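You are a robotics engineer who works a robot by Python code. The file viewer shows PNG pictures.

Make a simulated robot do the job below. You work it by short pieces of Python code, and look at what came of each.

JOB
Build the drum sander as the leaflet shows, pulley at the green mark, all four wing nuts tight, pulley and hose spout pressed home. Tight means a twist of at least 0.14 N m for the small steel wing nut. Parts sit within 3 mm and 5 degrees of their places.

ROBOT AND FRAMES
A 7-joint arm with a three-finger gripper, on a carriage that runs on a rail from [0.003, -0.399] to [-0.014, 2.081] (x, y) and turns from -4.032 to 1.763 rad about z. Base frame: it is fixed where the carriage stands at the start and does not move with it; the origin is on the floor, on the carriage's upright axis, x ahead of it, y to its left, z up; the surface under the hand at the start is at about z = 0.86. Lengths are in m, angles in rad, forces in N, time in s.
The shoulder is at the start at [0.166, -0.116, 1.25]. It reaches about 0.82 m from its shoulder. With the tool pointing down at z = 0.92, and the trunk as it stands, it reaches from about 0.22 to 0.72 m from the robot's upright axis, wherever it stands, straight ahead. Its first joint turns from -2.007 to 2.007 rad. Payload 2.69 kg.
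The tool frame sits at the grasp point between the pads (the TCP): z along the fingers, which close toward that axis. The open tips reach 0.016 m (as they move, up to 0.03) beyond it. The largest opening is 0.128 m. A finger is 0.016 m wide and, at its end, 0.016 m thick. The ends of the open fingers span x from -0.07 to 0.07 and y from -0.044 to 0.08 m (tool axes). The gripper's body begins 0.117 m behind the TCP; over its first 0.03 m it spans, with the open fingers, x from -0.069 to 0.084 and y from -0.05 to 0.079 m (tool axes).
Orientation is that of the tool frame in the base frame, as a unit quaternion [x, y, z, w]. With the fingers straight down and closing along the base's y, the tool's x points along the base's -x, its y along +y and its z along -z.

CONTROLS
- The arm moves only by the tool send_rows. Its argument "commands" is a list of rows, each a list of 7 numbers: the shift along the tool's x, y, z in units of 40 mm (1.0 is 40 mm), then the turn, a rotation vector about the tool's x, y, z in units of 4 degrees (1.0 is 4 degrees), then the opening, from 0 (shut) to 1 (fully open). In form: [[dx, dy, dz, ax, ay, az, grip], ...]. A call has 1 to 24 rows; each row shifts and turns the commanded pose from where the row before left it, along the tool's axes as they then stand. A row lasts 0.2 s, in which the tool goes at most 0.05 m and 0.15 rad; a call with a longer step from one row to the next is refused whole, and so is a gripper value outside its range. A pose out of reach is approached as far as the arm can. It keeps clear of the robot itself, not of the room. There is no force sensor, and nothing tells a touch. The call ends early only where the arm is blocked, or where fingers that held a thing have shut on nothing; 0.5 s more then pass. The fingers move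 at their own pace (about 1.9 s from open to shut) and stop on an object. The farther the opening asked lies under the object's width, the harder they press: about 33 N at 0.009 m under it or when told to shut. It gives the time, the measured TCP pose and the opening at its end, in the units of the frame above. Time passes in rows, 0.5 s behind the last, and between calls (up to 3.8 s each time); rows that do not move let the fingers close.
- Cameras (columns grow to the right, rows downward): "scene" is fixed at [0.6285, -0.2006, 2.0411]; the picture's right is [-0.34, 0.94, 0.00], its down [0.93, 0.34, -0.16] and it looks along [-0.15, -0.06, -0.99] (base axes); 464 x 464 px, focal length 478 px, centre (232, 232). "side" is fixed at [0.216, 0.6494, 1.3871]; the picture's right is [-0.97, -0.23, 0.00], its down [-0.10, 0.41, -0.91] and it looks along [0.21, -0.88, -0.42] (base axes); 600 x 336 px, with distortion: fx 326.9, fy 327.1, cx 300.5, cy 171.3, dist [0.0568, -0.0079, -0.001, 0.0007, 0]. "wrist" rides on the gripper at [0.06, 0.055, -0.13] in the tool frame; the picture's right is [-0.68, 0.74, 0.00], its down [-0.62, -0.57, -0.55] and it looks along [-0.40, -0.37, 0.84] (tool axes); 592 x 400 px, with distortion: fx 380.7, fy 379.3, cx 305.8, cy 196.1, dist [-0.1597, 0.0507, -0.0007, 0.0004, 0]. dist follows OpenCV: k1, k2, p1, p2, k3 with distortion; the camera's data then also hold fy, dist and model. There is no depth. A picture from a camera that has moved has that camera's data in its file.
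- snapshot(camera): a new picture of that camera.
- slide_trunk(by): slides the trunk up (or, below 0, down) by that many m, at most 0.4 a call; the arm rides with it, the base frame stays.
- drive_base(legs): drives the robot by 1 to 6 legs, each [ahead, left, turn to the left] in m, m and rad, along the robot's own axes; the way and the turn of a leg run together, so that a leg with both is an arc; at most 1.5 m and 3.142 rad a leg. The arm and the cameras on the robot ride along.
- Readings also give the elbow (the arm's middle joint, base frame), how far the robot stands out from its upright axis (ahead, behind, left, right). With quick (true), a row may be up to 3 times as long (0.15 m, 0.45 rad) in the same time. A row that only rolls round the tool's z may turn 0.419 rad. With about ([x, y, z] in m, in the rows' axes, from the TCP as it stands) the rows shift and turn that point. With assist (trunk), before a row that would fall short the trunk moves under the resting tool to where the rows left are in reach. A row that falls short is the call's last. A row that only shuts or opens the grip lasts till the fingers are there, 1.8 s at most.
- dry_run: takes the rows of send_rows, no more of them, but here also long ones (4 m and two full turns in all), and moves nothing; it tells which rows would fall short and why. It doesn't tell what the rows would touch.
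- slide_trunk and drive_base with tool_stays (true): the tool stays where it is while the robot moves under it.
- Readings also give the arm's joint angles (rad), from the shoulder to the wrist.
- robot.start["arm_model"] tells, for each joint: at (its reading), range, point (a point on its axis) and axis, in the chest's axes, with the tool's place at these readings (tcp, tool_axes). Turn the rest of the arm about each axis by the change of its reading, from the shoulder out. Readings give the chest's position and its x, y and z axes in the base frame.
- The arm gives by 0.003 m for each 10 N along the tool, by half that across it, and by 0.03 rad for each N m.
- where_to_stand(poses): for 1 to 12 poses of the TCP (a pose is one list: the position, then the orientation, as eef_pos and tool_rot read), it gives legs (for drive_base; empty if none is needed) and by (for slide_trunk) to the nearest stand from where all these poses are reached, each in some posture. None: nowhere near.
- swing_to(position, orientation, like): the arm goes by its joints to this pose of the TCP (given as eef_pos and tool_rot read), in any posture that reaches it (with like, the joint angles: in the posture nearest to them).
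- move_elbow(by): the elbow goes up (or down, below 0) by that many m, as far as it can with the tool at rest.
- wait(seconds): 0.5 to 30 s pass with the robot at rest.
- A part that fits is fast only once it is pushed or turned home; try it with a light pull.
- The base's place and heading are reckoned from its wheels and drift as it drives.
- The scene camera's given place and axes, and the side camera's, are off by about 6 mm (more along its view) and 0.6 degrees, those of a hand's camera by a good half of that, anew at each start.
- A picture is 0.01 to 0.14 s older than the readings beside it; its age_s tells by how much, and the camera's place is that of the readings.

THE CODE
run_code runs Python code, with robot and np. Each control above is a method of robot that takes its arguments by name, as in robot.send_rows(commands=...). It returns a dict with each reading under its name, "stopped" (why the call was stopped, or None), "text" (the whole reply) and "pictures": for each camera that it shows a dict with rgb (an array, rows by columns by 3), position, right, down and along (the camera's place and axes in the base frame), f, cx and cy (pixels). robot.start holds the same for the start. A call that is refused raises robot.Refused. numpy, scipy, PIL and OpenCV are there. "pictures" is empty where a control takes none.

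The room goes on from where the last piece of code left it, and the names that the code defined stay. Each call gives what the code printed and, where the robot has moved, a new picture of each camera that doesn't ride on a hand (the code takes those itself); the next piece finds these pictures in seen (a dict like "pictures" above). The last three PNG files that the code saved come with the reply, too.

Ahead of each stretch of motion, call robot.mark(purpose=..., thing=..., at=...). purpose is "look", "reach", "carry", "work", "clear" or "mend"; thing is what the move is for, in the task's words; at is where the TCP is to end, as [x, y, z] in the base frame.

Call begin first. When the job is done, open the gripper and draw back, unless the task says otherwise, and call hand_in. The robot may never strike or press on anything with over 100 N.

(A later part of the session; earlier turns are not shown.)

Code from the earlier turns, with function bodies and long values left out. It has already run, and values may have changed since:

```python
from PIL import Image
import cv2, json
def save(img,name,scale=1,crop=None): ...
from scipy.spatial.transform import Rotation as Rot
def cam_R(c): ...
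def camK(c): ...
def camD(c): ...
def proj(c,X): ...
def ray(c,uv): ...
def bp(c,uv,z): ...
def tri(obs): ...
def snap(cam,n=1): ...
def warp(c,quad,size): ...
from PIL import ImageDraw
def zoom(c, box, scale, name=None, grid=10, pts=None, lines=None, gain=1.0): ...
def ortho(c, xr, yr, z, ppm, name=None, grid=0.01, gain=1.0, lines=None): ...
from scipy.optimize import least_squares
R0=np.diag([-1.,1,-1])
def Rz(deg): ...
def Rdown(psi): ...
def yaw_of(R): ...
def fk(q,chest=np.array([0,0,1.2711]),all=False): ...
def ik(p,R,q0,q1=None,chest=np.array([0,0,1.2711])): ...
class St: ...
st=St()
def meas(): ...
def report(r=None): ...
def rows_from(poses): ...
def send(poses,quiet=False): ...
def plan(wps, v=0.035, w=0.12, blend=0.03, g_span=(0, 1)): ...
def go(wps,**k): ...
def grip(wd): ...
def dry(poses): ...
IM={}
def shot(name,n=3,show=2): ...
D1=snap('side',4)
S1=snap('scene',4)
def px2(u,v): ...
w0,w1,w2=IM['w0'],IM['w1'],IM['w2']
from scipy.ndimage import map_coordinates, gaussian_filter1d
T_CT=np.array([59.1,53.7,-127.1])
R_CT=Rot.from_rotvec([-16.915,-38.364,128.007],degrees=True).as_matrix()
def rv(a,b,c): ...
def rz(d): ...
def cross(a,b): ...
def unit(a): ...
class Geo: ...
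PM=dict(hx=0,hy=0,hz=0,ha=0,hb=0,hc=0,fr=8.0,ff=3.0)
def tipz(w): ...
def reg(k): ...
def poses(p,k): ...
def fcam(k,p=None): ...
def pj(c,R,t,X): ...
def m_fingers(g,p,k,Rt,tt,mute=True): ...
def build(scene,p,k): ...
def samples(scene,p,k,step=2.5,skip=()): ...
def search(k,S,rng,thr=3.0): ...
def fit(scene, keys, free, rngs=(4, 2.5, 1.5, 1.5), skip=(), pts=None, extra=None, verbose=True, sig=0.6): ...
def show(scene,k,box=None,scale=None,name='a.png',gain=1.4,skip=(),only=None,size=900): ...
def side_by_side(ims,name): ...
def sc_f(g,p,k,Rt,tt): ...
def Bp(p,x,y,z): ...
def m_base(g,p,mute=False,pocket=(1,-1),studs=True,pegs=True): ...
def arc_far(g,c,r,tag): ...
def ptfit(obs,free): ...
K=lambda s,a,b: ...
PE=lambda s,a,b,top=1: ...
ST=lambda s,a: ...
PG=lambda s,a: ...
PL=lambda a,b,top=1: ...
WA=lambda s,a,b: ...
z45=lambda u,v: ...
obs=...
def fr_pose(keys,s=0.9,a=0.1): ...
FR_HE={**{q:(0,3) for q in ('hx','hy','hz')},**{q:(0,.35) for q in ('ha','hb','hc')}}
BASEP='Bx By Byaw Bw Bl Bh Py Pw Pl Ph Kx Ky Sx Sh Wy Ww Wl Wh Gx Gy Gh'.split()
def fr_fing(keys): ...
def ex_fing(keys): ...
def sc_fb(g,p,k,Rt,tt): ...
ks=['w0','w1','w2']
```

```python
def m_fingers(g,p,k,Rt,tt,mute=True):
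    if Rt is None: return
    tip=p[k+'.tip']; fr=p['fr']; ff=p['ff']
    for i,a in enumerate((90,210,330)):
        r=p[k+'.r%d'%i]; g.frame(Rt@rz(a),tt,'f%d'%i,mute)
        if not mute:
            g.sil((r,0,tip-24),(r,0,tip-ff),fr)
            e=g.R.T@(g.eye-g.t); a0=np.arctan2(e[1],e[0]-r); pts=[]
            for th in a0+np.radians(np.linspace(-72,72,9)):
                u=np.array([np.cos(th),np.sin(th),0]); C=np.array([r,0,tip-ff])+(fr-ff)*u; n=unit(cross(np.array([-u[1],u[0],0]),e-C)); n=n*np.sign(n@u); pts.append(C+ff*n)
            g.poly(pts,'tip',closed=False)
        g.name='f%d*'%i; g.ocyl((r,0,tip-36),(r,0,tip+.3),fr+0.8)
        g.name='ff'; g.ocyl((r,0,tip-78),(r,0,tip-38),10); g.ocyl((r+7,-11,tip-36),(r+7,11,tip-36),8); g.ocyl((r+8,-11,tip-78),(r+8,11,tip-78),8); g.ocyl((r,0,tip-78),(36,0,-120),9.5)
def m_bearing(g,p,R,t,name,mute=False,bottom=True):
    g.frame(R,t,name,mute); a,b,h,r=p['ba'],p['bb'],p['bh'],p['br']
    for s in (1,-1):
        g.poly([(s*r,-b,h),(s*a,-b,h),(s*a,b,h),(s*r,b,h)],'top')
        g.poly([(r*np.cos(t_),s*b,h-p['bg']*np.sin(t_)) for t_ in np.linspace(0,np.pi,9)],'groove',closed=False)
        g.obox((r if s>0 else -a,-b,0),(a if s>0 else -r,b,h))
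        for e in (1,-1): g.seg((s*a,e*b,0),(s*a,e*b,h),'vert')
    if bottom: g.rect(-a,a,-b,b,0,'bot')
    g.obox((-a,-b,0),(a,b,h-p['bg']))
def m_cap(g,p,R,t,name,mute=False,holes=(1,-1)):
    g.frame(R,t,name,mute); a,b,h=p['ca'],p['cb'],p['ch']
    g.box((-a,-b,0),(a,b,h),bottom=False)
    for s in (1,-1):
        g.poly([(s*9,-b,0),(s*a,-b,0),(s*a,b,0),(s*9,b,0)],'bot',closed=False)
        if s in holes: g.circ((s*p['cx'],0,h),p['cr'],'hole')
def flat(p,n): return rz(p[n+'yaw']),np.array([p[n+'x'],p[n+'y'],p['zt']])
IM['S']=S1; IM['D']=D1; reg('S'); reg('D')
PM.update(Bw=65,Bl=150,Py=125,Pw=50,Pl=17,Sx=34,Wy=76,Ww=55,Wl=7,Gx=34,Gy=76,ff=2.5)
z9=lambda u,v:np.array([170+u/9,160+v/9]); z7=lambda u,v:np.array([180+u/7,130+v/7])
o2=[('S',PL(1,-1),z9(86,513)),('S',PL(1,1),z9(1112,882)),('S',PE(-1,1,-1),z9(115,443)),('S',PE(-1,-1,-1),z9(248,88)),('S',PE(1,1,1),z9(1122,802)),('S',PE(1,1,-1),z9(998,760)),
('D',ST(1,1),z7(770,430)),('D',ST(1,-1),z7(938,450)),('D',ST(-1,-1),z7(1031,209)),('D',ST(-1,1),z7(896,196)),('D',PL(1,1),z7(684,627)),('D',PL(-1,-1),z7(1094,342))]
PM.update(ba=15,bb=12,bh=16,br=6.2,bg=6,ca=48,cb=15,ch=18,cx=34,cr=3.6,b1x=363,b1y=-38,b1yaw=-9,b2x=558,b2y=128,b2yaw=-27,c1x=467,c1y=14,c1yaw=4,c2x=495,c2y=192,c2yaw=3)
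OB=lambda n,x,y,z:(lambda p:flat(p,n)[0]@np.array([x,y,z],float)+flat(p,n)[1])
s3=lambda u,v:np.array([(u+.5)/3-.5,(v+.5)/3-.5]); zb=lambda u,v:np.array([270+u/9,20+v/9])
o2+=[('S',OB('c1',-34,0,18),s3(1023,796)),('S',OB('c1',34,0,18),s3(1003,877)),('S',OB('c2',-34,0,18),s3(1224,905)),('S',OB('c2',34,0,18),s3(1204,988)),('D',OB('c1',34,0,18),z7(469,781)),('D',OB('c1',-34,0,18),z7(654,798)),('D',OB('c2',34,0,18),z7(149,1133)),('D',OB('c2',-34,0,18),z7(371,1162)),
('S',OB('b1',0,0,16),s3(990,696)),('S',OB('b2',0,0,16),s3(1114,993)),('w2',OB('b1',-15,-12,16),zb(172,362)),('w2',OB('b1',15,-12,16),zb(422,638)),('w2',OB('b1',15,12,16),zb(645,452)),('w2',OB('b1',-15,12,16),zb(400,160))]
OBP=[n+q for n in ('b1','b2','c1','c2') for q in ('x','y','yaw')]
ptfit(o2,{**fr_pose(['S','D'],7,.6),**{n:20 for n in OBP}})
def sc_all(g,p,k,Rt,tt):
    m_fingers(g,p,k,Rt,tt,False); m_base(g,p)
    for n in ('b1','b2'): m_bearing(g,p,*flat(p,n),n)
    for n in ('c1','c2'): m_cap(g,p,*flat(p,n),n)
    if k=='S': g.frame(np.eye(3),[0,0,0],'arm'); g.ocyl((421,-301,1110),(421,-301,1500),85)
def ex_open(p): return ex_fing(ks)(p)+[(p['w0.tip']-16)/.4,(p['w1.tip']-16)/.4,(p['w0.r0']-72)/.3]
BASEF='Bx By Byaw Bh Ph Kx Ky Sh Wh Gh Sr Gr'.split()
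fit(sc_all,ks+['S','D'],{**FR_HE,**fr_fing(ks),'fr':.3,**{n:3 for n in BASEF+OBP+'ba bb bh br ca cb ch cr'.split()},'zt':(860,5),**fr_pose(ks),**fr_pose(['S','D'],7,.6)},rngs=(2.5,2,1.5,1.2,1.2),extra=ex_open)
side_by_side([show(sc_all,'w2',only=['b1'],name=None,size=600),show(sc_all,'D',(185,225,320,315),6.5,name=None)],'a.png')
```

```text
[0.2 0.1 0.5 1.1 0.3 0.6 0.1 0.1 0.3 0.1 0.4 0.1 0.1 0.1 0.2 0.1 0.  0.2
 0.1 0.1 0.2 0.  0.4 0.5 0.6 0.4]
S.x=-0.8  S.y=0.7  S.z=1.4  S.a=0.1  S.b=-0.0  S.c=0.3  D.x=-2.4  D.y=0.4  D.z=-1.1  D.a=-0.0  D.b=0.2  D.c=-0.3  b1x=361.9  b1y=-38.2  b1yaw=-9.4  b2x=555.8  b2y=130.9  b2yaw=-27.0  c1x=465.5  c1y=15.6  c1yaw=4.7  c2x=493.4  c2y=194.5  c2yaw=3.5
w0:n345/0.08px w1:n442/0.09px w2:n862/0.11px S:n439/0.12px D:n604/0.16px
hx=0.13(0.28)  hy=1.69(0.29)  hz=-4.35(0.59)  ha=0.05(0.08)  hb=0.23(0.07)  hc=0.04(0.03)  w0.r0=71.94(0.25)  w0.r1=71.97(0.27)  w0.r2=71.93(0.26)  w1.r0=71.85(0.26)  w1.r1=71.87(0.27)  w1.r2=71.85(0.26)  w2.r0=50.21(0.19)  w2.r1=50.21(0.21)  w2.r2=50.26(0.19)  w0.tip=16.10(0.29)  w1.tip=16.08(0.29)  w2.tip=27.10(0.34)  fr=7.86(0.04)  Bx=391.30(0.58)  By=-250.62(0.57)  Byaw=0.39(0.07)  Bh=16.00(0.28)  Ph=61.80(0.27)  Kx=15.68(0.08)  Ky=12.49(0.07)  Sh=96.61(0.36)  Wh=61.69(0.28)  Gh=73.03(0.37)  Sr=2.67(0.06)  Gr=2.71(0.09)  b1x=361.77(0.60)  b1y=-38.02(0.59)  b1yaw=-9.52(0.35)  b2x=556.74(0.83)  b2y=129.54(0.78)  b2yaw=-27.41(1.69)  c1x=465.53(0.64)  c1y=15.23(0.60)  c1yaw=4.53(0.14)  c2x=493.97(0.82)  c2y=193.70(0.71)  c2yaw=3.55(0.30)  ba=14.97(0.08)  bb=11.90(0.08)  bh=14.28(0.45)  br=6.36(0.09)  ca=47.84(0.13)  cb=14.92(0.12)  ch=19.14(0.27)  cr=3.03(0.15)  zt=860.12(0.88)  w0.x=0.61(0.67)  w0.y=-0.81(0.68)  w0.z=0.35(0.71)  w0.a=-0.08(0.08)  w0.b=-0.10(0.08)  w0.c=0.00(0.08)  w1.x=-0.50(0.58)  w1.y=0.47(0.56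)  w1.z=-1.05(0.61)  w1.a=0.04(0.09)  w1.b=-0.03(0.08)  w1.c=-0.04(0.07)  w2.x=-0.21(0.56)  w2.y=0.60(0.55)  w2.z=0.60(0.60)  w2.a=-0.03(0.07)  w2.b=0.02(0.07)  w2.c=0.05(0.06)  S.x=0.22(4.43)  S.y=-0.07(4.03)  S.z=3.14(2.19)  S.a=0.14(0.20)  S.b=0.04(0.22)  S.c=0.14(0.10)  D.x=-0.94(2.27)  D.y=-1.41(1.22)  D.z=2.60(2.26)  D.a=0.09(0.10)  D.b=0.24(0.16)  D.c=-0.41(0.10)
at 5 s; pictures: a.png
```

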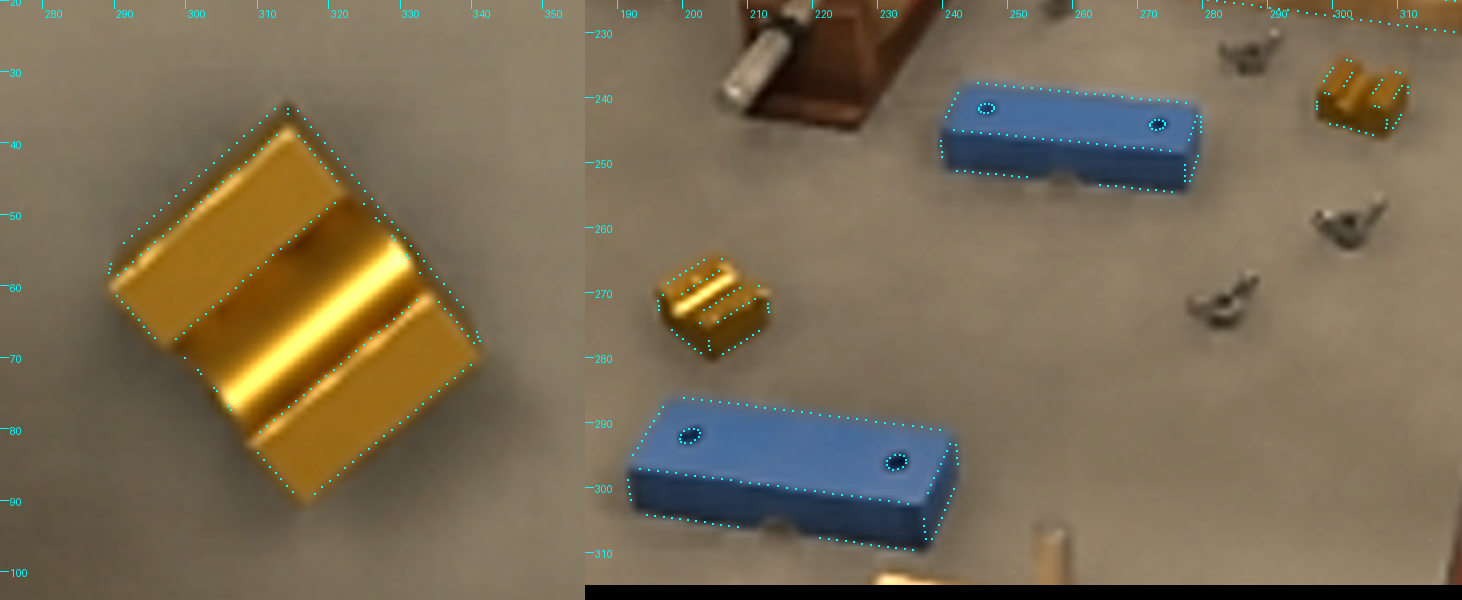

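```python
def toolpose(k):
    _,_,Rt,tt=poses(PM,k); return tt,Rt
def tp_report(k):
    tt,Rt=toolpose(k); c=IM[k]
    print(k,'tool',np.round(tt,2),'yaw %.2f'%yaw_of(Rt),'| -cmd',np.round(tt-c['cp']*1000,2),np.round(np.degrees(Rot.from_matrix(Rt@c['cR'].T).as_rotvec()),2),'| -read',np.round(tt-c['tp']*1000,2),np.round(np.degrees(Rot.from_matrix(Rt@c['tR'].T).as_rotvec()),2),'| w %.1f r %.2f %.2f %.2f tip %.2f'%(c['w']*1000,PM[k+'.r0'],PM[k+'.r1'],PM[k+'.r2'],PM[k+'.tip']))
for k in ks: tp_report(k)
go([((0.361,-0.0426,0.920),Rdown(-9.5),0.047)])
shot('w3'); reg('w3')
```

```text
w0 tool [ 421.48 -300.55 1340.38] yaw -0.05 | -cmd [ 0.58  0.85 -0.42] [-0.1  -0.01  0.06] | -read [ 0.58  0.85 -0.42] [-0.1  -0.01  0.06] | w 128.1 r 71.94 71.97 71.93 tip 16.10
w1 tool [ 420.79 -300.73 1140.54] yaw 0.02 | -cmd [-0.11  0.67 -0.26] [-0.06 -0.13  0.13] | -read [-1.21 -0.23  0.04] [-0.06 -0.02  0.02] | w 128.1 r 71.85 71.87 71.85 tip 16.08
w2 tool [ 365.07  -52.37 1016.73] yaw -8.09 | -cmd [ 0.07  2.63 -3.27] [-0.27 -0.06 -0.09] | -read [ 0.37 -0.57  0.23] [ 0.07 -0.09 -0.06] | w 84.5 r 50.21 50.21 50.26 tip 27.10
t 6.6 stop None pos [360.8 -41.5 916.6] yaw -9.4 err mm [-0.2  1.1 -3.4] deg [ 0.11 -0.01  0.1 ] w 46.9 q [0.707, -1.03, -0.051, 2.532, -0.199, 0.766, 0.288] chest z 1.0701
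at 7 s; pictures: scene, side, w_w3.png
```

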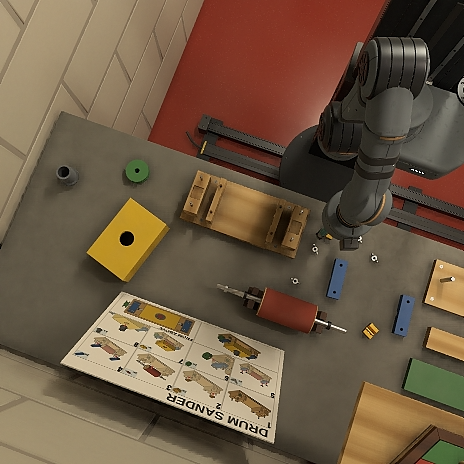

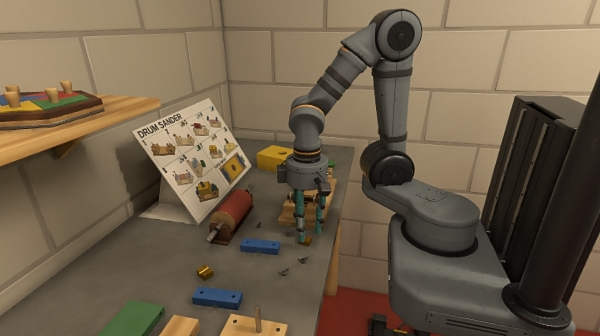

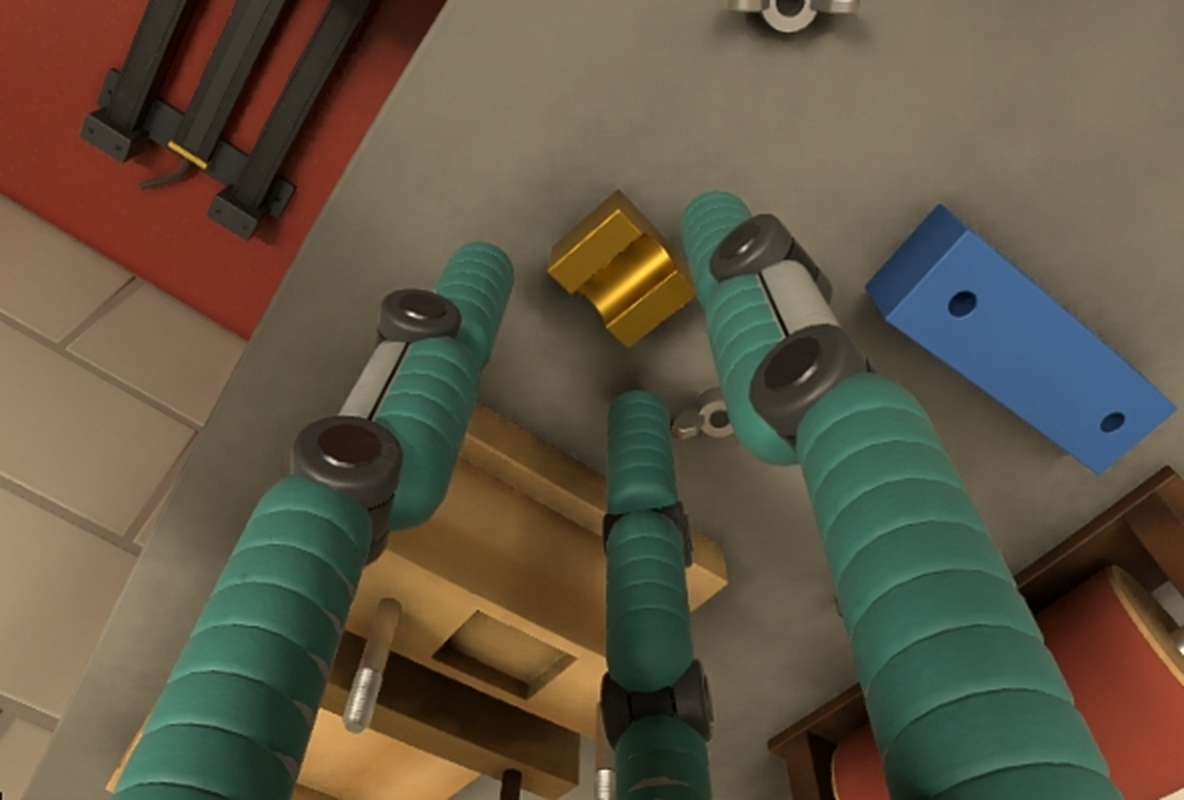

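```python
_mb=m_base
def m_base2(g,p,pocket=(1,-1),**k):
    _mb(g,p,pocket=pocket,**k)
    e=g.R.T@(g.eye-g.t)
    for s in pocket:   # the pocket floor's far edges
        y=s*p['Py']; z=p['Ph']-p['Kd']; sx=-np.sign(e[0]); sy=-np.sign(e[1]-y)
        g.seg((0,y+sy*p['Ky'],z),(sx*p['Kx'],y+sy*p['Ky'],z),'floor'); g.seg((sx*p['Kx'],y+sy*2,z),(sx*p['Kx'],y+sy*p['Ky'],z),'floor')
def sc_all(g,p,k,Rt,tt):
    m_fingers(g,p,k,Rt,tt,False); (m_base2 if k in('w1','w2','w3') else m_base)(g,p)
    for n in ('b1','b2'): m_bearing(g,p,*flat(p,n),n)
    for n in ('c1','c2'): m_cap(g,p,*flat(p,n),n)
    if k=='S': g.frame(np.eye(3),[0,0,0],'arm'); g.ocyl((421,-301,1110),(421,-301,1500),85)
fit(sc_all,['w3'],{**fr_pose(['w3']),**fr_fing(['w3'])},rngs=(5,3,2),extra=ex_fing(['w3']))
ks=['w0','w1','w2','w3']
fit(sc_all,ks+['S','D'],{**FR_HE,**fr_fing(ks),'fr':.3,**{n:3 for n in BASEF+OBP+'Kd ba bb bh br bg ca cb ch cr'.split()},'zt':(860,5),**fr_pose(ks),**fr_pose(['S','D'],7,.6)},rngs=(2.5,1.5,1.2,1.2),extra=ex_open,verbose=('h','B','P','K','S','b','c','z'))
for k in ks: tp_report(k)
side_by_side([show(sc_all,'w3',only=['b1'],name=None,size=600),show(sc_all,'w3',(160,270,310,390),5,name=None)],'a.png')
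```

```text
w3:n731/0.23px
w3.x=-1.22(0.04)  w3.y=-1.52(0.05)  w3.z=-1.92(0.08)  w3.a=-0.02(0.04)  w3.b=-0.05(0.04)  w3.c=-0.05(0.02)  w3.r0=31.36(0.07)  w3.r1=31.36(0.11)  w3.r2=31.40(0.07)  w3.tip=30.01(0.16)
w0:n344/0.09px w1:n441/0.09px w2:n862/0.13px w3:n711/0.12px S:n438/0.15px D:n607/0.18px
hx=0.16(0.27)  hy=1.65(0.26)  hz=-4.35(0.59)  ha=0.04(0.06)  hb=0.21(0.06)  hc=0.05(0.03)  Bx=391.69(0.50)  By=-250.38(0.50)  Byaw=0.39(0.06)  Bh=16.28(0.21)  Ph=62.01(0.20)  Kx=15.66(0.06)  Ky=12.45(0.05)  Sh=96.84(0.30)  Sr=2.68(0.06)  b1x=362.18(0.51)  b1y=-37.62(0.51)  b1yaw=-9.56(0.21)  b2x=557.42(0.74)  b2y=130.07(0.69)  b2yaw=-27.72(1.61)  c1x=466.17(0.54)  c1y=15.72(0.51)  c1yaw=4.55(0.08)  c2x=494.57(0.73)  c2y=194.29(0.63)  c2yaw=3.57(0.31)  Kd=6.00(3.00)  ba=14.96(0.06)  bb=11.94(0.05)  bh=15.02(0.24)  br=6.35(0.05)  bg=6.36(0.50)  ca=47.97(0.09)  cb=14.85(0.04)  ch=19.15(0.14)  cr=3.52(0.07)  zt=860.40(0.79)  S.x=0.80(4.41)  S.y=-0.58(4.03)  S.z=4.62(2.15)  S.a=0.17(0.20)  S.b=0.04(0.22)  S.c=0.12(0.10)
w0 tool [ 421.6  -300.44 1340.58] yaw -0.05 | -cmd [ 0.7   0.96 -0.22] [-0.09 -0.02  0.06] | -read [ 0.7   0.96 -0.22] [-0.09 -0.02  0.06] | w 128.1 r 71.91 71.94 71.90 tip 16.07
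w1 tool [ 421.04 -300.53 1140.95] yaw 0.02 | -cmd [0.14 0.87 0.15] [-0.06 -0.14  0.13] | -read [-0.96 -0.03  0.45] [-0.06 -0.02  0.02] | w 128.1 r 71.81 71.84 71.81 tip 16.04
w2 tool [ 365.39  -52.05 1017.4 ] yaw -8.09 | -cmd [ 0.39  2.95 -2.6 ] [-0.24 -0.06 -0.09] | -read [ 0.69 -0.25  0.9 ] [ 0.1  -0.09 -0.06] | w 84.5 r 50.18 50.19 50.22 tip 27.05
w3 tool [360.44 -40.1  917.14] yaw -9.40 | -cmd [-0.56  2.5  -2.86] [0.05 0.04 0.1 ] | -read [-0.36  1.4   0.54] [-0.06  0.05  0.01] | w 46.9 r 31.34 31.34 31.38 tip 29.97
at 7 s; pictures: a.png
```

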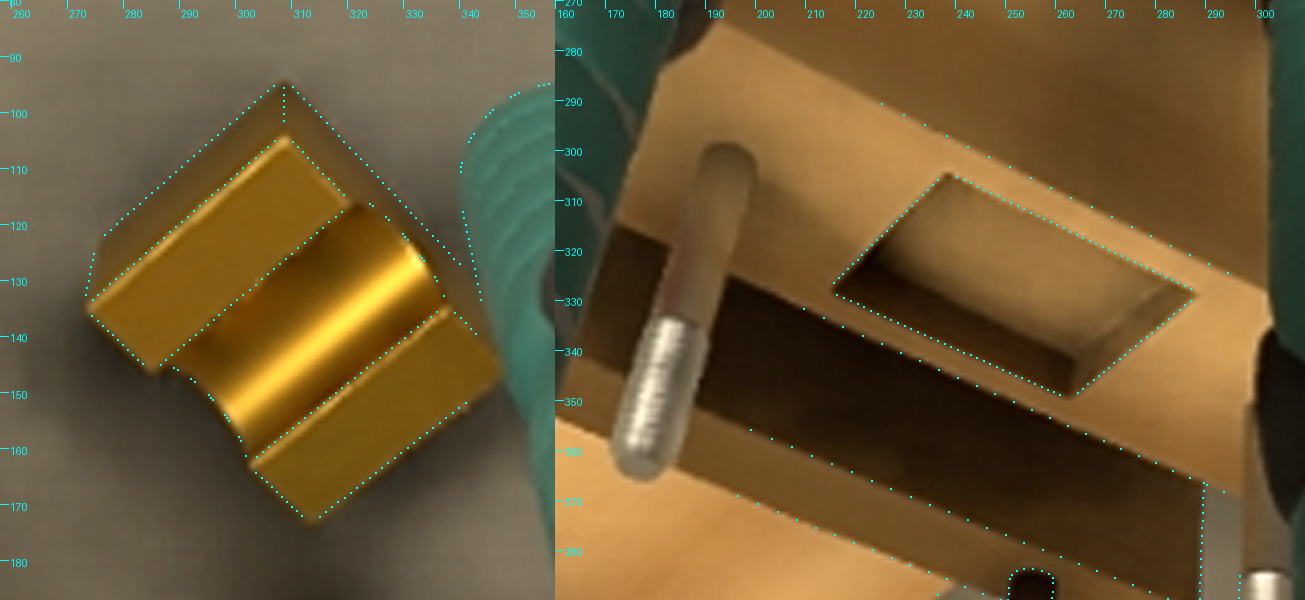

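```python
c=fcam('w3')
for d in (4,5,6,7,8): print(d,proj(c,Bp(PM,PM['Kx'],125-PM['Ky'],PM['Ph']-d)))
def sync(k):
    # take the fitted tool pose of picture k as the place from which the next rows count
    tt,Rt=toolpose(k); print('sync by',np.round(tt-st.cp*1000,2)); st.cp=tt/1000
sync('w3')
mm=lambda *a: np.array(a if len(a)>1 else a[0],float)/1000
Rg=Rdown(PM['b1yaw']-0.1); pg=np.array([PM['b1x'],PM['b1y'],PM['zt']+4.3+29.6])-4.62*Rg[:,1]
robot.mark(purpose='reach',thing='first brass bearing',at=list(mm(pg)))
send(plan([(mm(pg),Rg,None)],v=0.02)+[(mm(pg),Rg,0.0275/0.128)])
shot('w4'); reg('w4')
```

```text
4 [263.62757519 343.90985558]
5 [263.77606518 342.44716515]
6 [263.92372559 340.99386953]
7 [264.07056177 339.5498954 ]
8 [264.21657903 338.11517006]
sync by [-0.56  2.5  -2.86]
t 8.7 stop None pos [362.4 -43.6 896.6] yaw -9.9 err mm [ 1.  -1.4  2.3] deg [ 0.1  -0.12 -0.21] w 31.6 q [0.787, -1.126, 0.052, 2.534, -0.164, 0.641, 0.347] chest z 1.0704
at 9 s; pictures: scene, side, w_w4.png
```

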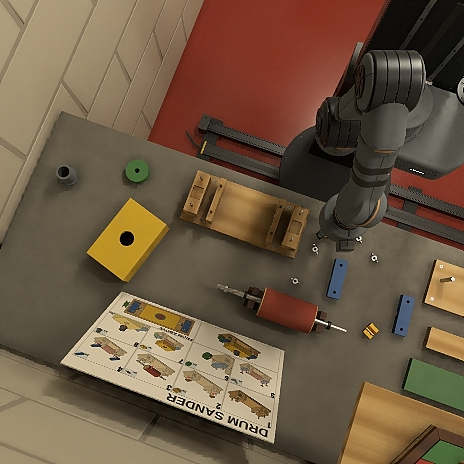

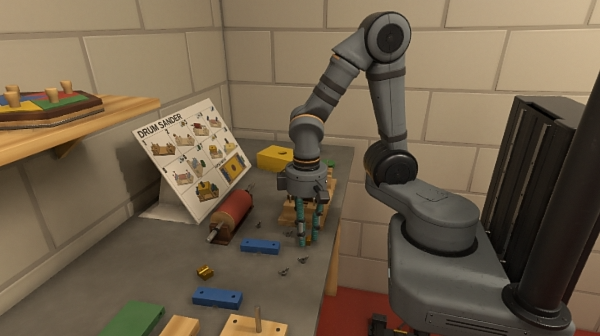

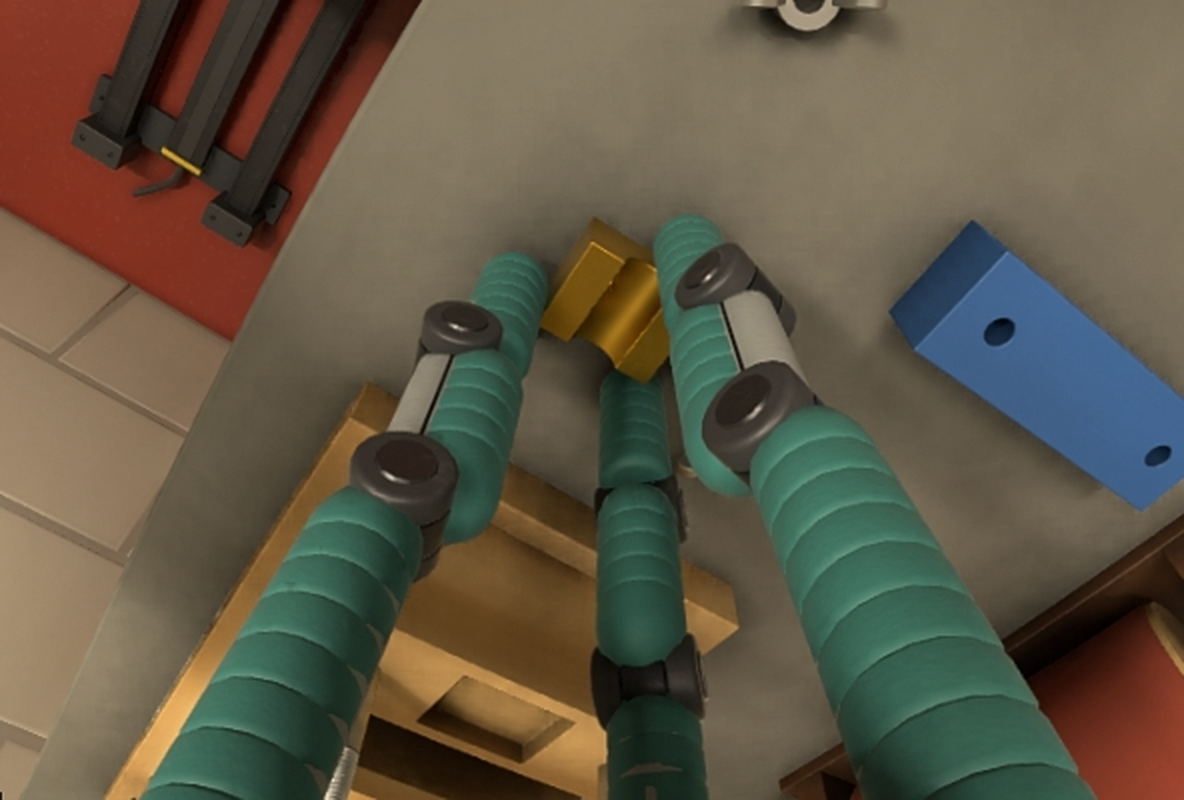

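```python
PM['Kd']=5.0
def held(p,n,Rt,tt):
    # pose of a held part: params in the frame that is the base frame when the tool points down at yaw 0
    H=Rt@R0; return H@rv(p[n+'a'],p[n+'b'],0)@rz(p[n+'c']),tt+H@np.array([p[n+'x'],p[n+'y'],p[n+'z']])
def fr_held(n,s=5,a=15): return {n+q:(s if q in 'xyz' else a) for q in 'xyzabc'}
def sc_env(g,p,k,Rt,tt):
    m_fingers(g,p,k,Rt,tt,False); m_base(g,p)
    for n in ('c1','c2'): m_cap(g,p,*flat(p,n),n)
def locate(k,scene,rngs=(6,4,2.5,1.5,1.2),skip=()):
    if k+'.x' not in PM or 'img' not in IM[k]: reg(k)
    fit(scene,[k],{**fr_pose([k],1.2,.15),**fr_fing([k])},rngs=rngs,extra=lambda p:[(p[k+'.r0']-p[k+'.r1'])/.3,(p[k+'.r0']-p[k+'.r2'])/.3,(p[k+'.tip']-tipz(IM[k]['w']*1000))/.5],verbose=False,skip=skip)
    print('n',len(fit.T[k]['r']),'med %.2f'%np.median(np.abs(fit.T[k]['r'])),end=' '); tp_report(k)
locate('w4',sc_env)
zoom(IM['w4'],(255,95,350,205),9,'a.png',gain=1.6)
```

```text
n 473 med 0.15 w4 tool [362.18 -41.84 896.02] yaw -9.96 | -cmd [0.78 0.33 1.72] [ 0.06  0.02 -0.3 ] | -read [-0.22  1.76 -0.58] [-0.05  0.14 -0.09] | w 31.6 r 23.48 23.40 23.43 tip 29.42
at 9 s; pictures: a.png
```

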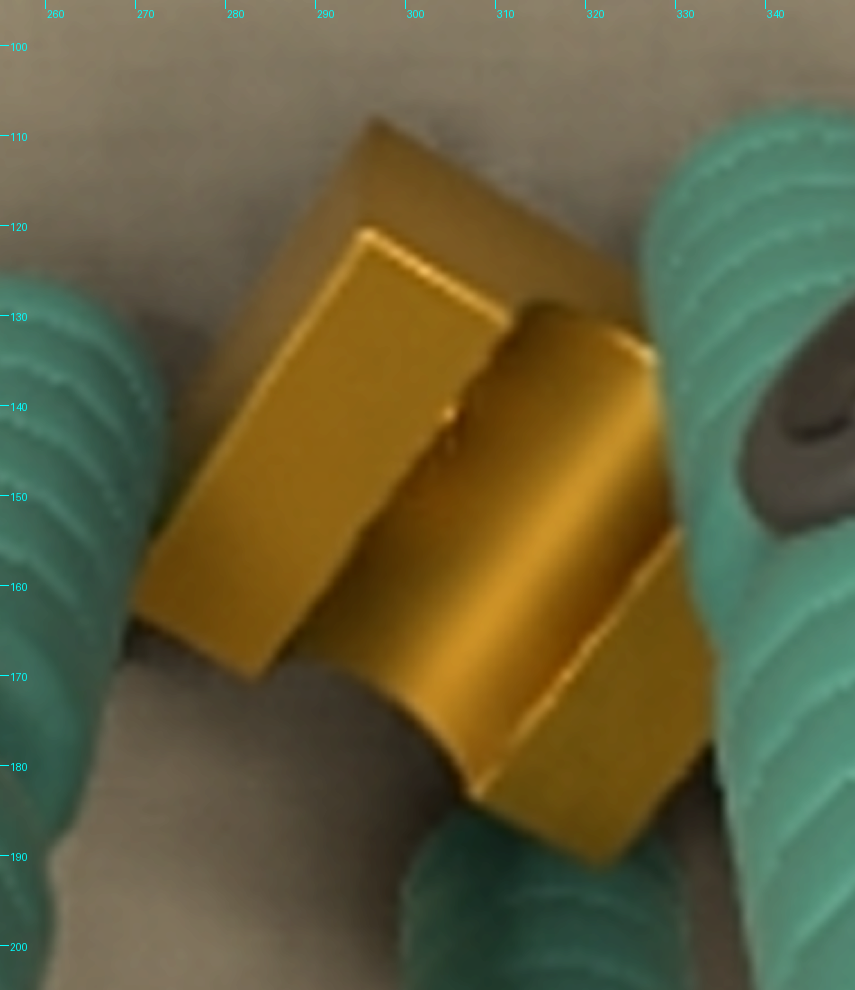

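```python
PM.update(h1x=0,h1y=3,h1z=-35.6,h1a=0,h1b=0,h1c=15)
def HP(n,k,x,y,z):
    def f(p):
        _,_,Rt,tt=poses(p,k); R,t=held(p,n,Rt,tt); return R@np.array([x,y,z],float)+t
    return f
zz=lambda u,v:np.array([255+u/9,95+v/9])
ptfit([('w4',HP('h1','w4',-15,12,15),zz(364,228)),('w4',HP('h1','w4',-15,12,0),zz(376,113)),('w4',HP('h1','w4',-15,-12,15),zz(122,608)),('w4',HP('h1','w4',15,-12,15),zz(610,873)),('w4',HP('h1','w4',6.35,-12,15),zz(470,795))],fr_held('h1'))
def sc_h1(g,p,k,Rt,tt): m_fingers(g,p,k,Rt,tt,True); m_bearing(g,p,*held(p,'h1',Rt,tt),'h1')
fit(sc_h1,['w4'],fr_held('h1'),rngs=(2.5,1.5,1.2))
show(sc_h1,'w4',size=600);
```

```text
[0.2 0.3 0.9 0.2 0.4]
h1x=0.1  h1y=3.0  h1z=-35.7  h1a=0.9  h1b=0.3  h1c=15.0
w4:n108/0.11px
h1x=-0.23(0.22)  h1y=2.91(0.19)  h1z=-35.25(0.48)  h1a=0.18(0.47)  h1b=0.00(0.46)  h1c=14.37(0.27)
at 9 s; pictures: a.png
```

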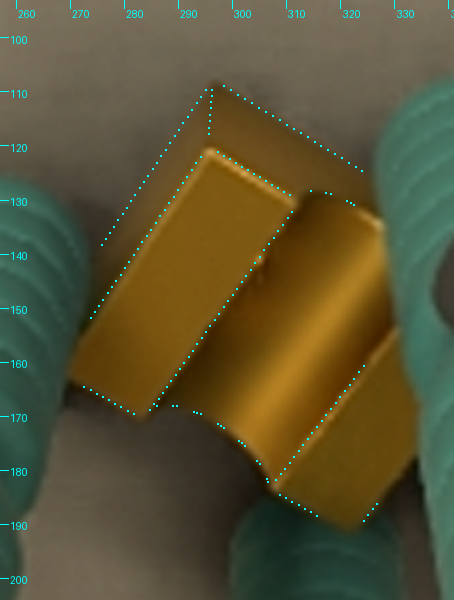

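```python
PM.update(kr=7,kw=10,kz=36,k2r=8,k2w=11,k2z=78)
def KN(k,i,n='k'):
    def f(p):
        _,_,Rt,tt=poses(p,k); return Rt@rz((90,210,330)[i])@np.array([p[k+'.r%d'%i]+p[n+'r'],p[n+'w']*(1 if i==2 else -1),p[k+'.tip']-p[n+'z']])+tt
    return f
ptfit([('w1',KN('w1',2),px2(167,280)),('w1',KN('w1',0),px2(985,91)),('w2',KN('w2',2),px2(314,285)),('w2',KN('w2',0),px2(835,175)),('w3',KN('w3',2),px2(420,303)),('w3',KN('w3',0),px2(741,240)),('w4',KN('w4',2),px2(463,316)),('w4',KN('w4',0),px2(707,267)),
('w2',KN('w2',2,'k2'),px2(203,421)),('w2',KN('w2',0,'k2'),px2(937,279)),('w3',KN('w3',2,'k2'),px2(349,446)),('w3',KN('w3',0,'k2'),px2(793,360)),('w4',KN('w4',2,'k2'),px2(407,461)),('w4',KN('w4',0,'k2'),px2(742,397))],{n:10 for n in 'kr kw kz k2r k2w k2z'.split()})
PM.update(kR=7.5,kW=9.5)
def sc_k(g,p,k,Rt,tt):
    for i,a in enumerate((90,210,330)):
        r=p[k+'.r%d'%i]; g.frame(Rt@rz(a),tt,'f%d'%i); tip=p[k+'.tip']
        for s in (1,-1): g.circ((r+p['kr'],s*(p['kw']-1.5),tip-p['kz']),p['kR'],ax=1)
        g.sil((r,0,tip-70),(r,0,tip-42),9)
show(sc_k,'w3',(170,80,440,330),4);
```

```text
[0.5 6.1 0.4 1.4 0.7 1.1 0.5 0.3 0.1 2.5 1.3 0.7 0.7 1.5]
kr=7.3  kw=8.7  kz=38.9  k2r=8.0  k2w=9.2  k2z=81.7
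at 9 s; pictures: a.png
```

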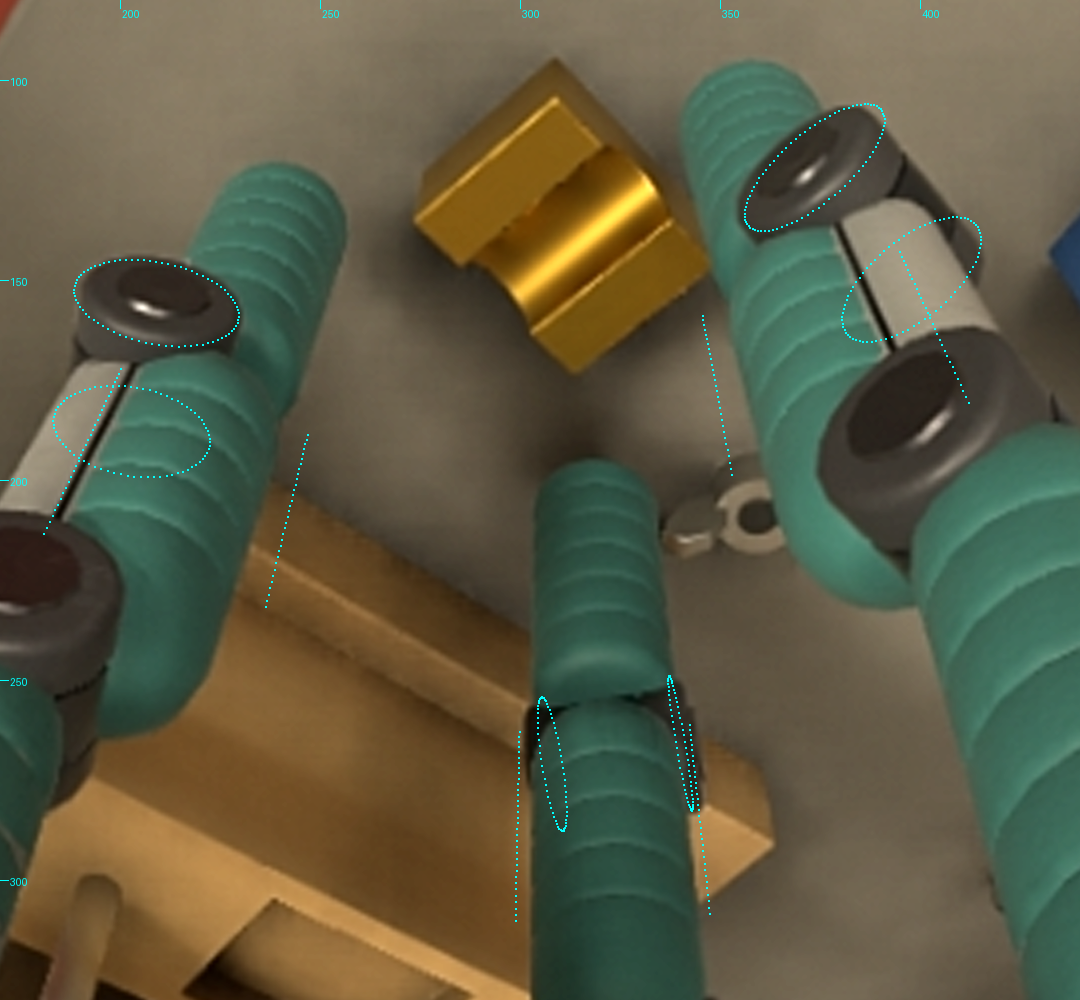

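```python
def m_fingers(g,p,k,Rt,tt,mute=True):
    if Rt is None: return
    tip=p[k+'.tip']; fr=p['fr']; ff=p['ff']
    for i,a in enumerate((90,210,330)):
        r=p[k+'.r%d'%i]; g.frame(Rt@rz(a),tt,'f%d'%i,mute)
        if not mute:
            g.sil((r,0,tip-28),(r,0,tip-ff),fr)
            e=g.R.T@(g.eye-g.t); a0=np.arctan2(e[1],e[0]-r); pts=[]
            for th in a0+np.radians(np.linspace(-72,72,9)):
                u=np.array([np.cos(th),np.sin(th),0]); C=np.array([r,0,tip-ff])+(fr-ff)*u; n=unit(cross(np.array([-u[1],u[0],0]),e-C)); n=n*np.sign(n@u); pts.append(C+ff*n)
            g.poly(pts,'tip',closed=False)
        g.name='f%d*'%i; g.ocyl((r,0,tip-39),(r,0,tip+.3),fr+0.7)
        g.name='ff'; g.ocyl((r+1,0,tip-82),(r+1,0,tip-40),9); g.ocyl((r+7.3,-9,tip-39),(r+7.3,9,tip-39),8); g.ocyl((r+8,-9.5,tip-82),(r+8,9.5,tip-82),8); g.ocyl((r+3,0,tip-84),(36,0,-120),9)
def tool_for(n,Rw,tw,level=False):
    # the tool pose that puts the held part n at (Rw,tw)
    Rh=(np.eye(3) if level else rv(PM[n+'a'],PM[n+'b'],0))@rz(PM[n+'c']); H=Rw@Rh.T
    return np.asarray(tw)-H@np.array([PM[n+q] for q in 'xyz']),H@R0
sync('w4')
pt,Rt_=tool_for('h1',rz(PM['Byaw']),Bp(PM,0,125,PM['Ph']+6),level=True); print(pt,yaw_of(Rt_))
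robot.mark(purpose='carry',thing='first brass bearing',at=list(mm(pt-[0,0,11])))
go([(mm(366,-48,992),Rdown(-12),None),(mm(pt[0],pt[1],1000),Rt_,None),(mm(pt),Rt_,None)],v=0.03)
shot('w5'); reg('w5')
```

```text
sync by [0.78 0.33 1.72]
[ 390.36207383 -128.25329667  963.66184617] -13.979762220947375
t 10.9 stop None pos [ 391.4 -132.2  961.8] yaw -14.0 err mm [ 1.  -3.9 -1.9] deg [-0.26 -0.2  -0.03] w 31.6 q [1.051, -1.073, 0.04, 2.189, -0.293, 1.066, -0.016] chest z 1.0705
at 11 s; pictures: scene, side, w_w5.png
```

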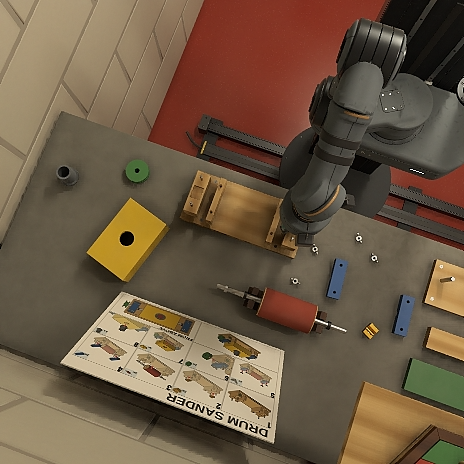

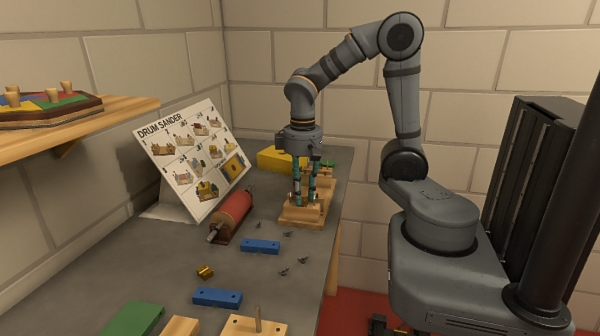

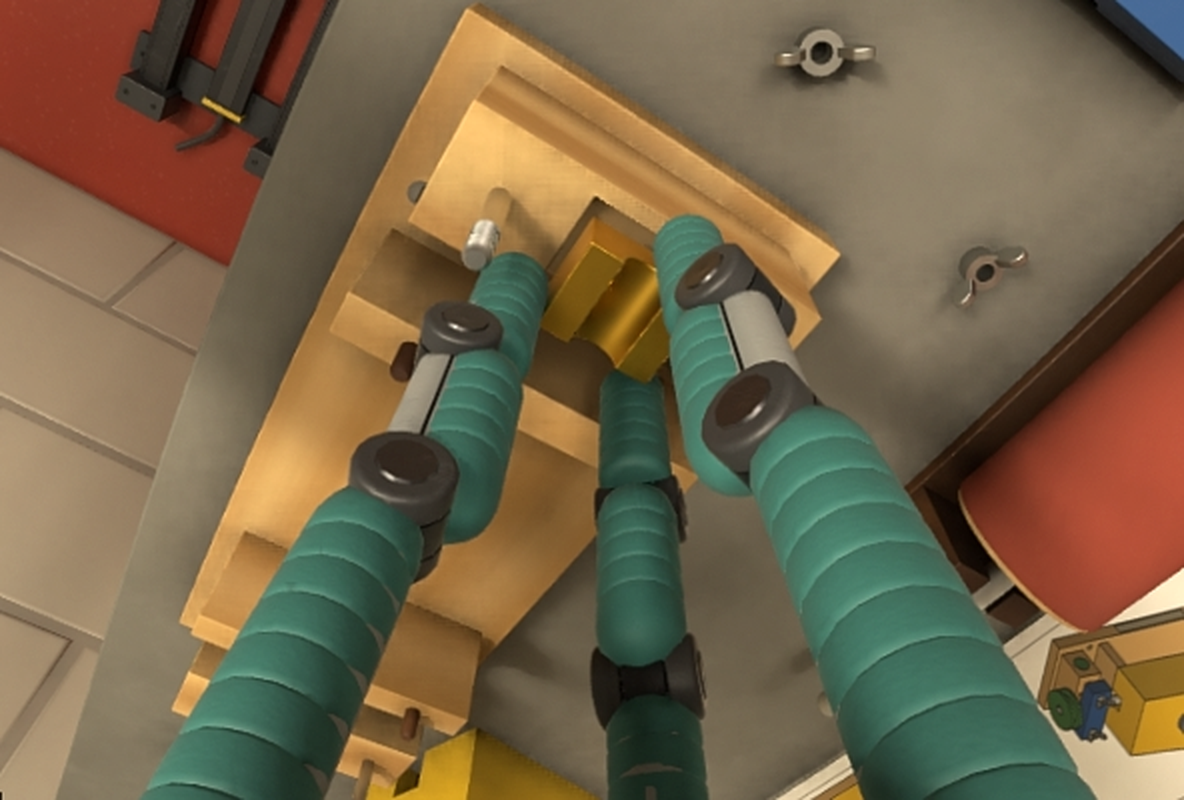

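```python
shot('w5b',show=0); reg('w5b')
print(IM['w5']['position'],IM['w5b']['position'],np.abs(IM['w5']['img']-IM['w5b']['img']).mean())
def sc_p1(g,p,k,Rt,tt): m_fingers(g,p,k,Rt,tt,False); m_base(g,p); m_bearing(g,p,*held(p,'h1',Rt,tt),'h1')
def rel(n,k):
    _,_,Rt,tt=poses(PM,k); R,t=held(PM,n,Rt,tt); Rb=rz(PM['Byaw'])
    print(n,'in base model',np.round(Rb.T@(t-Bp(PM,0,0,0)),2),'rot',np.round(np.degrees(Rot.from_matrix(Rb.T@R).as_rotvec()),2)); return R,t
for k in ('w5','w5b'):
    locate(k,sc_p1); fit(sc_h1,[k],fr_held('h1',.5,.7),rngs=(2,1.2)); rel('h1',k)
show(sc_p1,'w5b',(150,0,440,260),3.5,'a.png',gain=1.2);
```

```text
[ 0.3476 -0.0634  1.0891] [ 0.3476 -0.0634  1.0891] 2.579741
n 665 med 0.15 w5 tool [ 391.42 -130.63  962.04] yaw -13.97 | -cmd [ 1.06 -2.37 -1.62] [-0.22 -0.03  0.01] | -read [0.02 1.57 0.24] [0.03 0.17 0.04] | w 31.6 r 23.46 23.31 23.60 tip 29.62
w5:n116/0.14px
h1x=-0.25(0.13)  h1y=2.89(0.14)  h1z=-35.24(0.32)  h1a=0.15(0.39)  h1b=0.13(0.32)  h1c=14.43(0.25)
h1 in base model [  1.04 122.47  66.39] rot [-0.05  0.06  0.07]
n 666 med 0.14 w5b tool [ 391.41 -130.63  962.04] yaw -13.97 | -cmd [ 1.05 -2.38 -1.62] [-0.22 -0.04  0.01] | -read [0.01 1.57 0.24] [0.03 0.16 0.03] | w 31.6 r 23.47 23.33 23.61 tip 29.62
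w5b:n115/0.13px
h1x=-0.25(0.13)  h1y=2.88(0.14)  h1z=-35.25(0.32)  h1a=0.11(0.39)  h1b=0.12(0.32)  h1c=14.46(0.26)
h1 in base model [  1.03 122.46  66.38] rot [-0.09  0.06  0.1 ]
at 11 s; pictures: a.png
```

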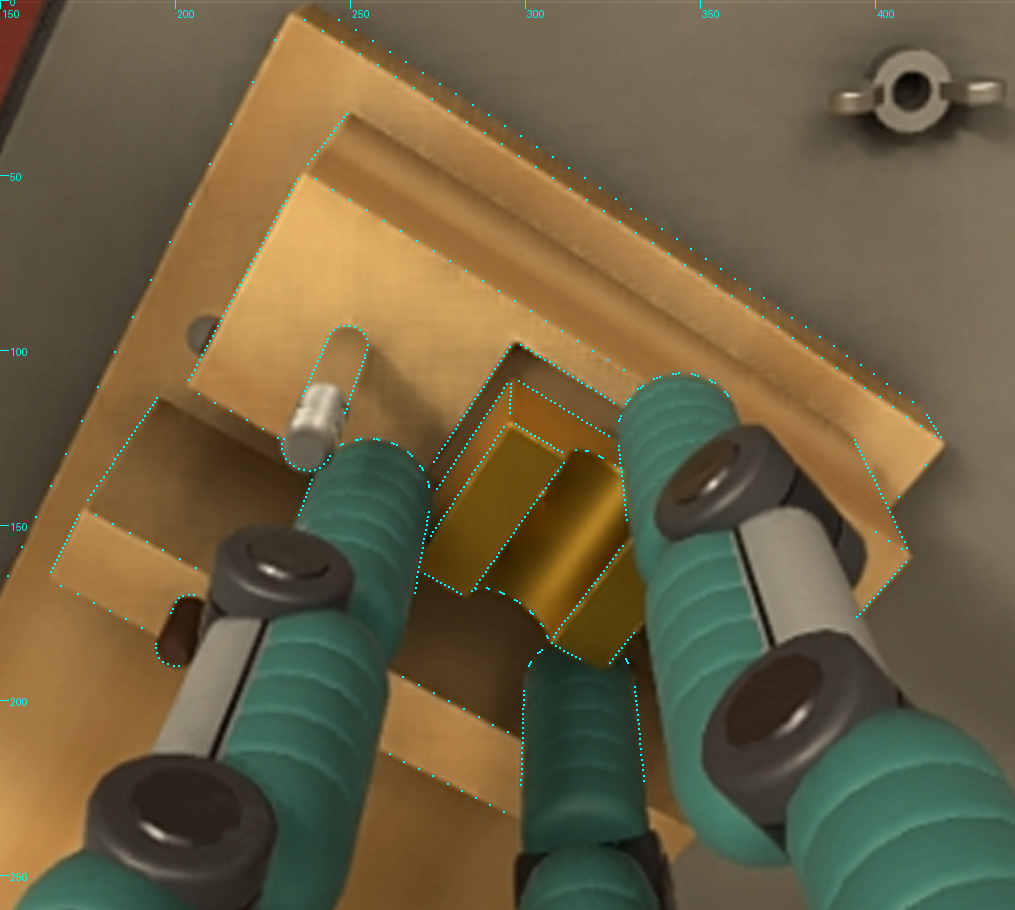

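```python
sync('w5b')
pt,Rt_=tool_for('h1',rz(PM['Byaw']),Bp(PM,0,125,PM['Ph']+1.5),level=True)
def nudge(d,R=None,g=None,v=0.01): return go([(st.cp+mm(d),R,g)],v=v)
nudge([-1.05,2.53,-2.9])
shot('w6',show=0); locate('w6',sc_p1); rel('h1','w6');
```

```text
sync by [ 1.05 -2.38 -1.62]
t 11.4 stop None pos [ 390.3 -128.4  958.6] yaw -14.1 err mm [-0.1 -0.3 -0.5] deg [-0.36 -0.07 -0.16] w 31.6 q [1.045, -1.08, 0.038, 2.203, -0.288, 1.049, 0.003] chest z 1.0705
n 658 med 0.16 w6 tool [ 390.18 -127.34  959.24] yaw -14.04 | -cmd [-0.18  0.76  0.1 ] [-0.23 -0.05 -0.06] | -read [-0.12  1.06  0.64] [0.13 0.02 0.1 ] | w 31.6 r 23.41 23.27 23.48 tip 29.60
h1 in base model [ -0.17 125.75  63.58] rot [-0.09  0.04  0.03]
at 11 s; pictures: scene, side
```

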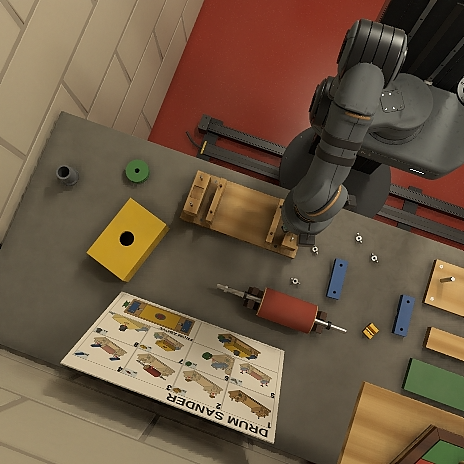

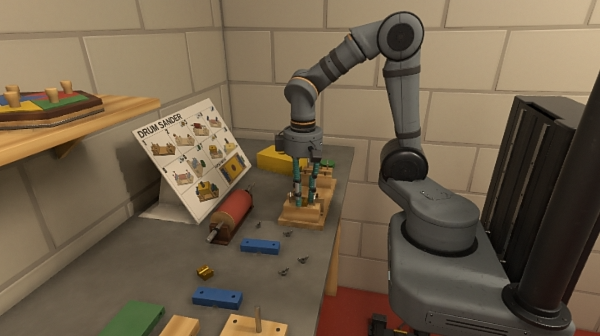

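```python
p0=st.cp.copy()
send([(p0+mm(0.12,-0.55,-0.7),st.cR,st.g),(p0+mm(0.12,-0.55,-2.0),st.cR,st.g),(p0+mm(0.12,-0.55,-4.0),st.cR,st.g)])
shot('w7',show=0); locate('w7',sc_p1); fit(sc_h1,['w7'],fr_held('h1',.5,.7),rngs=(2,1.2)); rel('h1','w7')
show(sc_p1,'w7',(220,60,380,210),4.5,'a.png',gain=1.2);
```

```text
t 12.3 stop None pos [ 390.3 -129.5  955.9] yaw -14.1 err mm [-0.2 -0.8  0.8] deg [-0.26 -0.2  -0.16] w 31.6 q [1.049, -1.079, 0.045, 2.21, -0.281, 1.033, 0.002] chest z 1.0705
n 638 med 0.16 w7 tool [ 389.85 -128.34  956.3 ] yaw -14.03 | -cmd [-0.63  0.32  1.17] [-0.12 -0.05 -0.05] | -read [-0.45  1.16  0.4 ] [0.13 0.15 0.11] | w 31.6 r 23.42 23.24 23.53 tip 29.61
w7:n112/0.19px
h1x=-0.57(0.13)  h1y=3.08(0.14)  h1z=-34.93(0.33)  h1a=0.29(0.39)  h1b=0.83(0.33)  h1c=14.28(0.26)
h1 in base model [ -0.77 125.1   60.97] rot [ 0.37  0.68 -0.14]
at 12 s; pictures: scene, side, a.png
```

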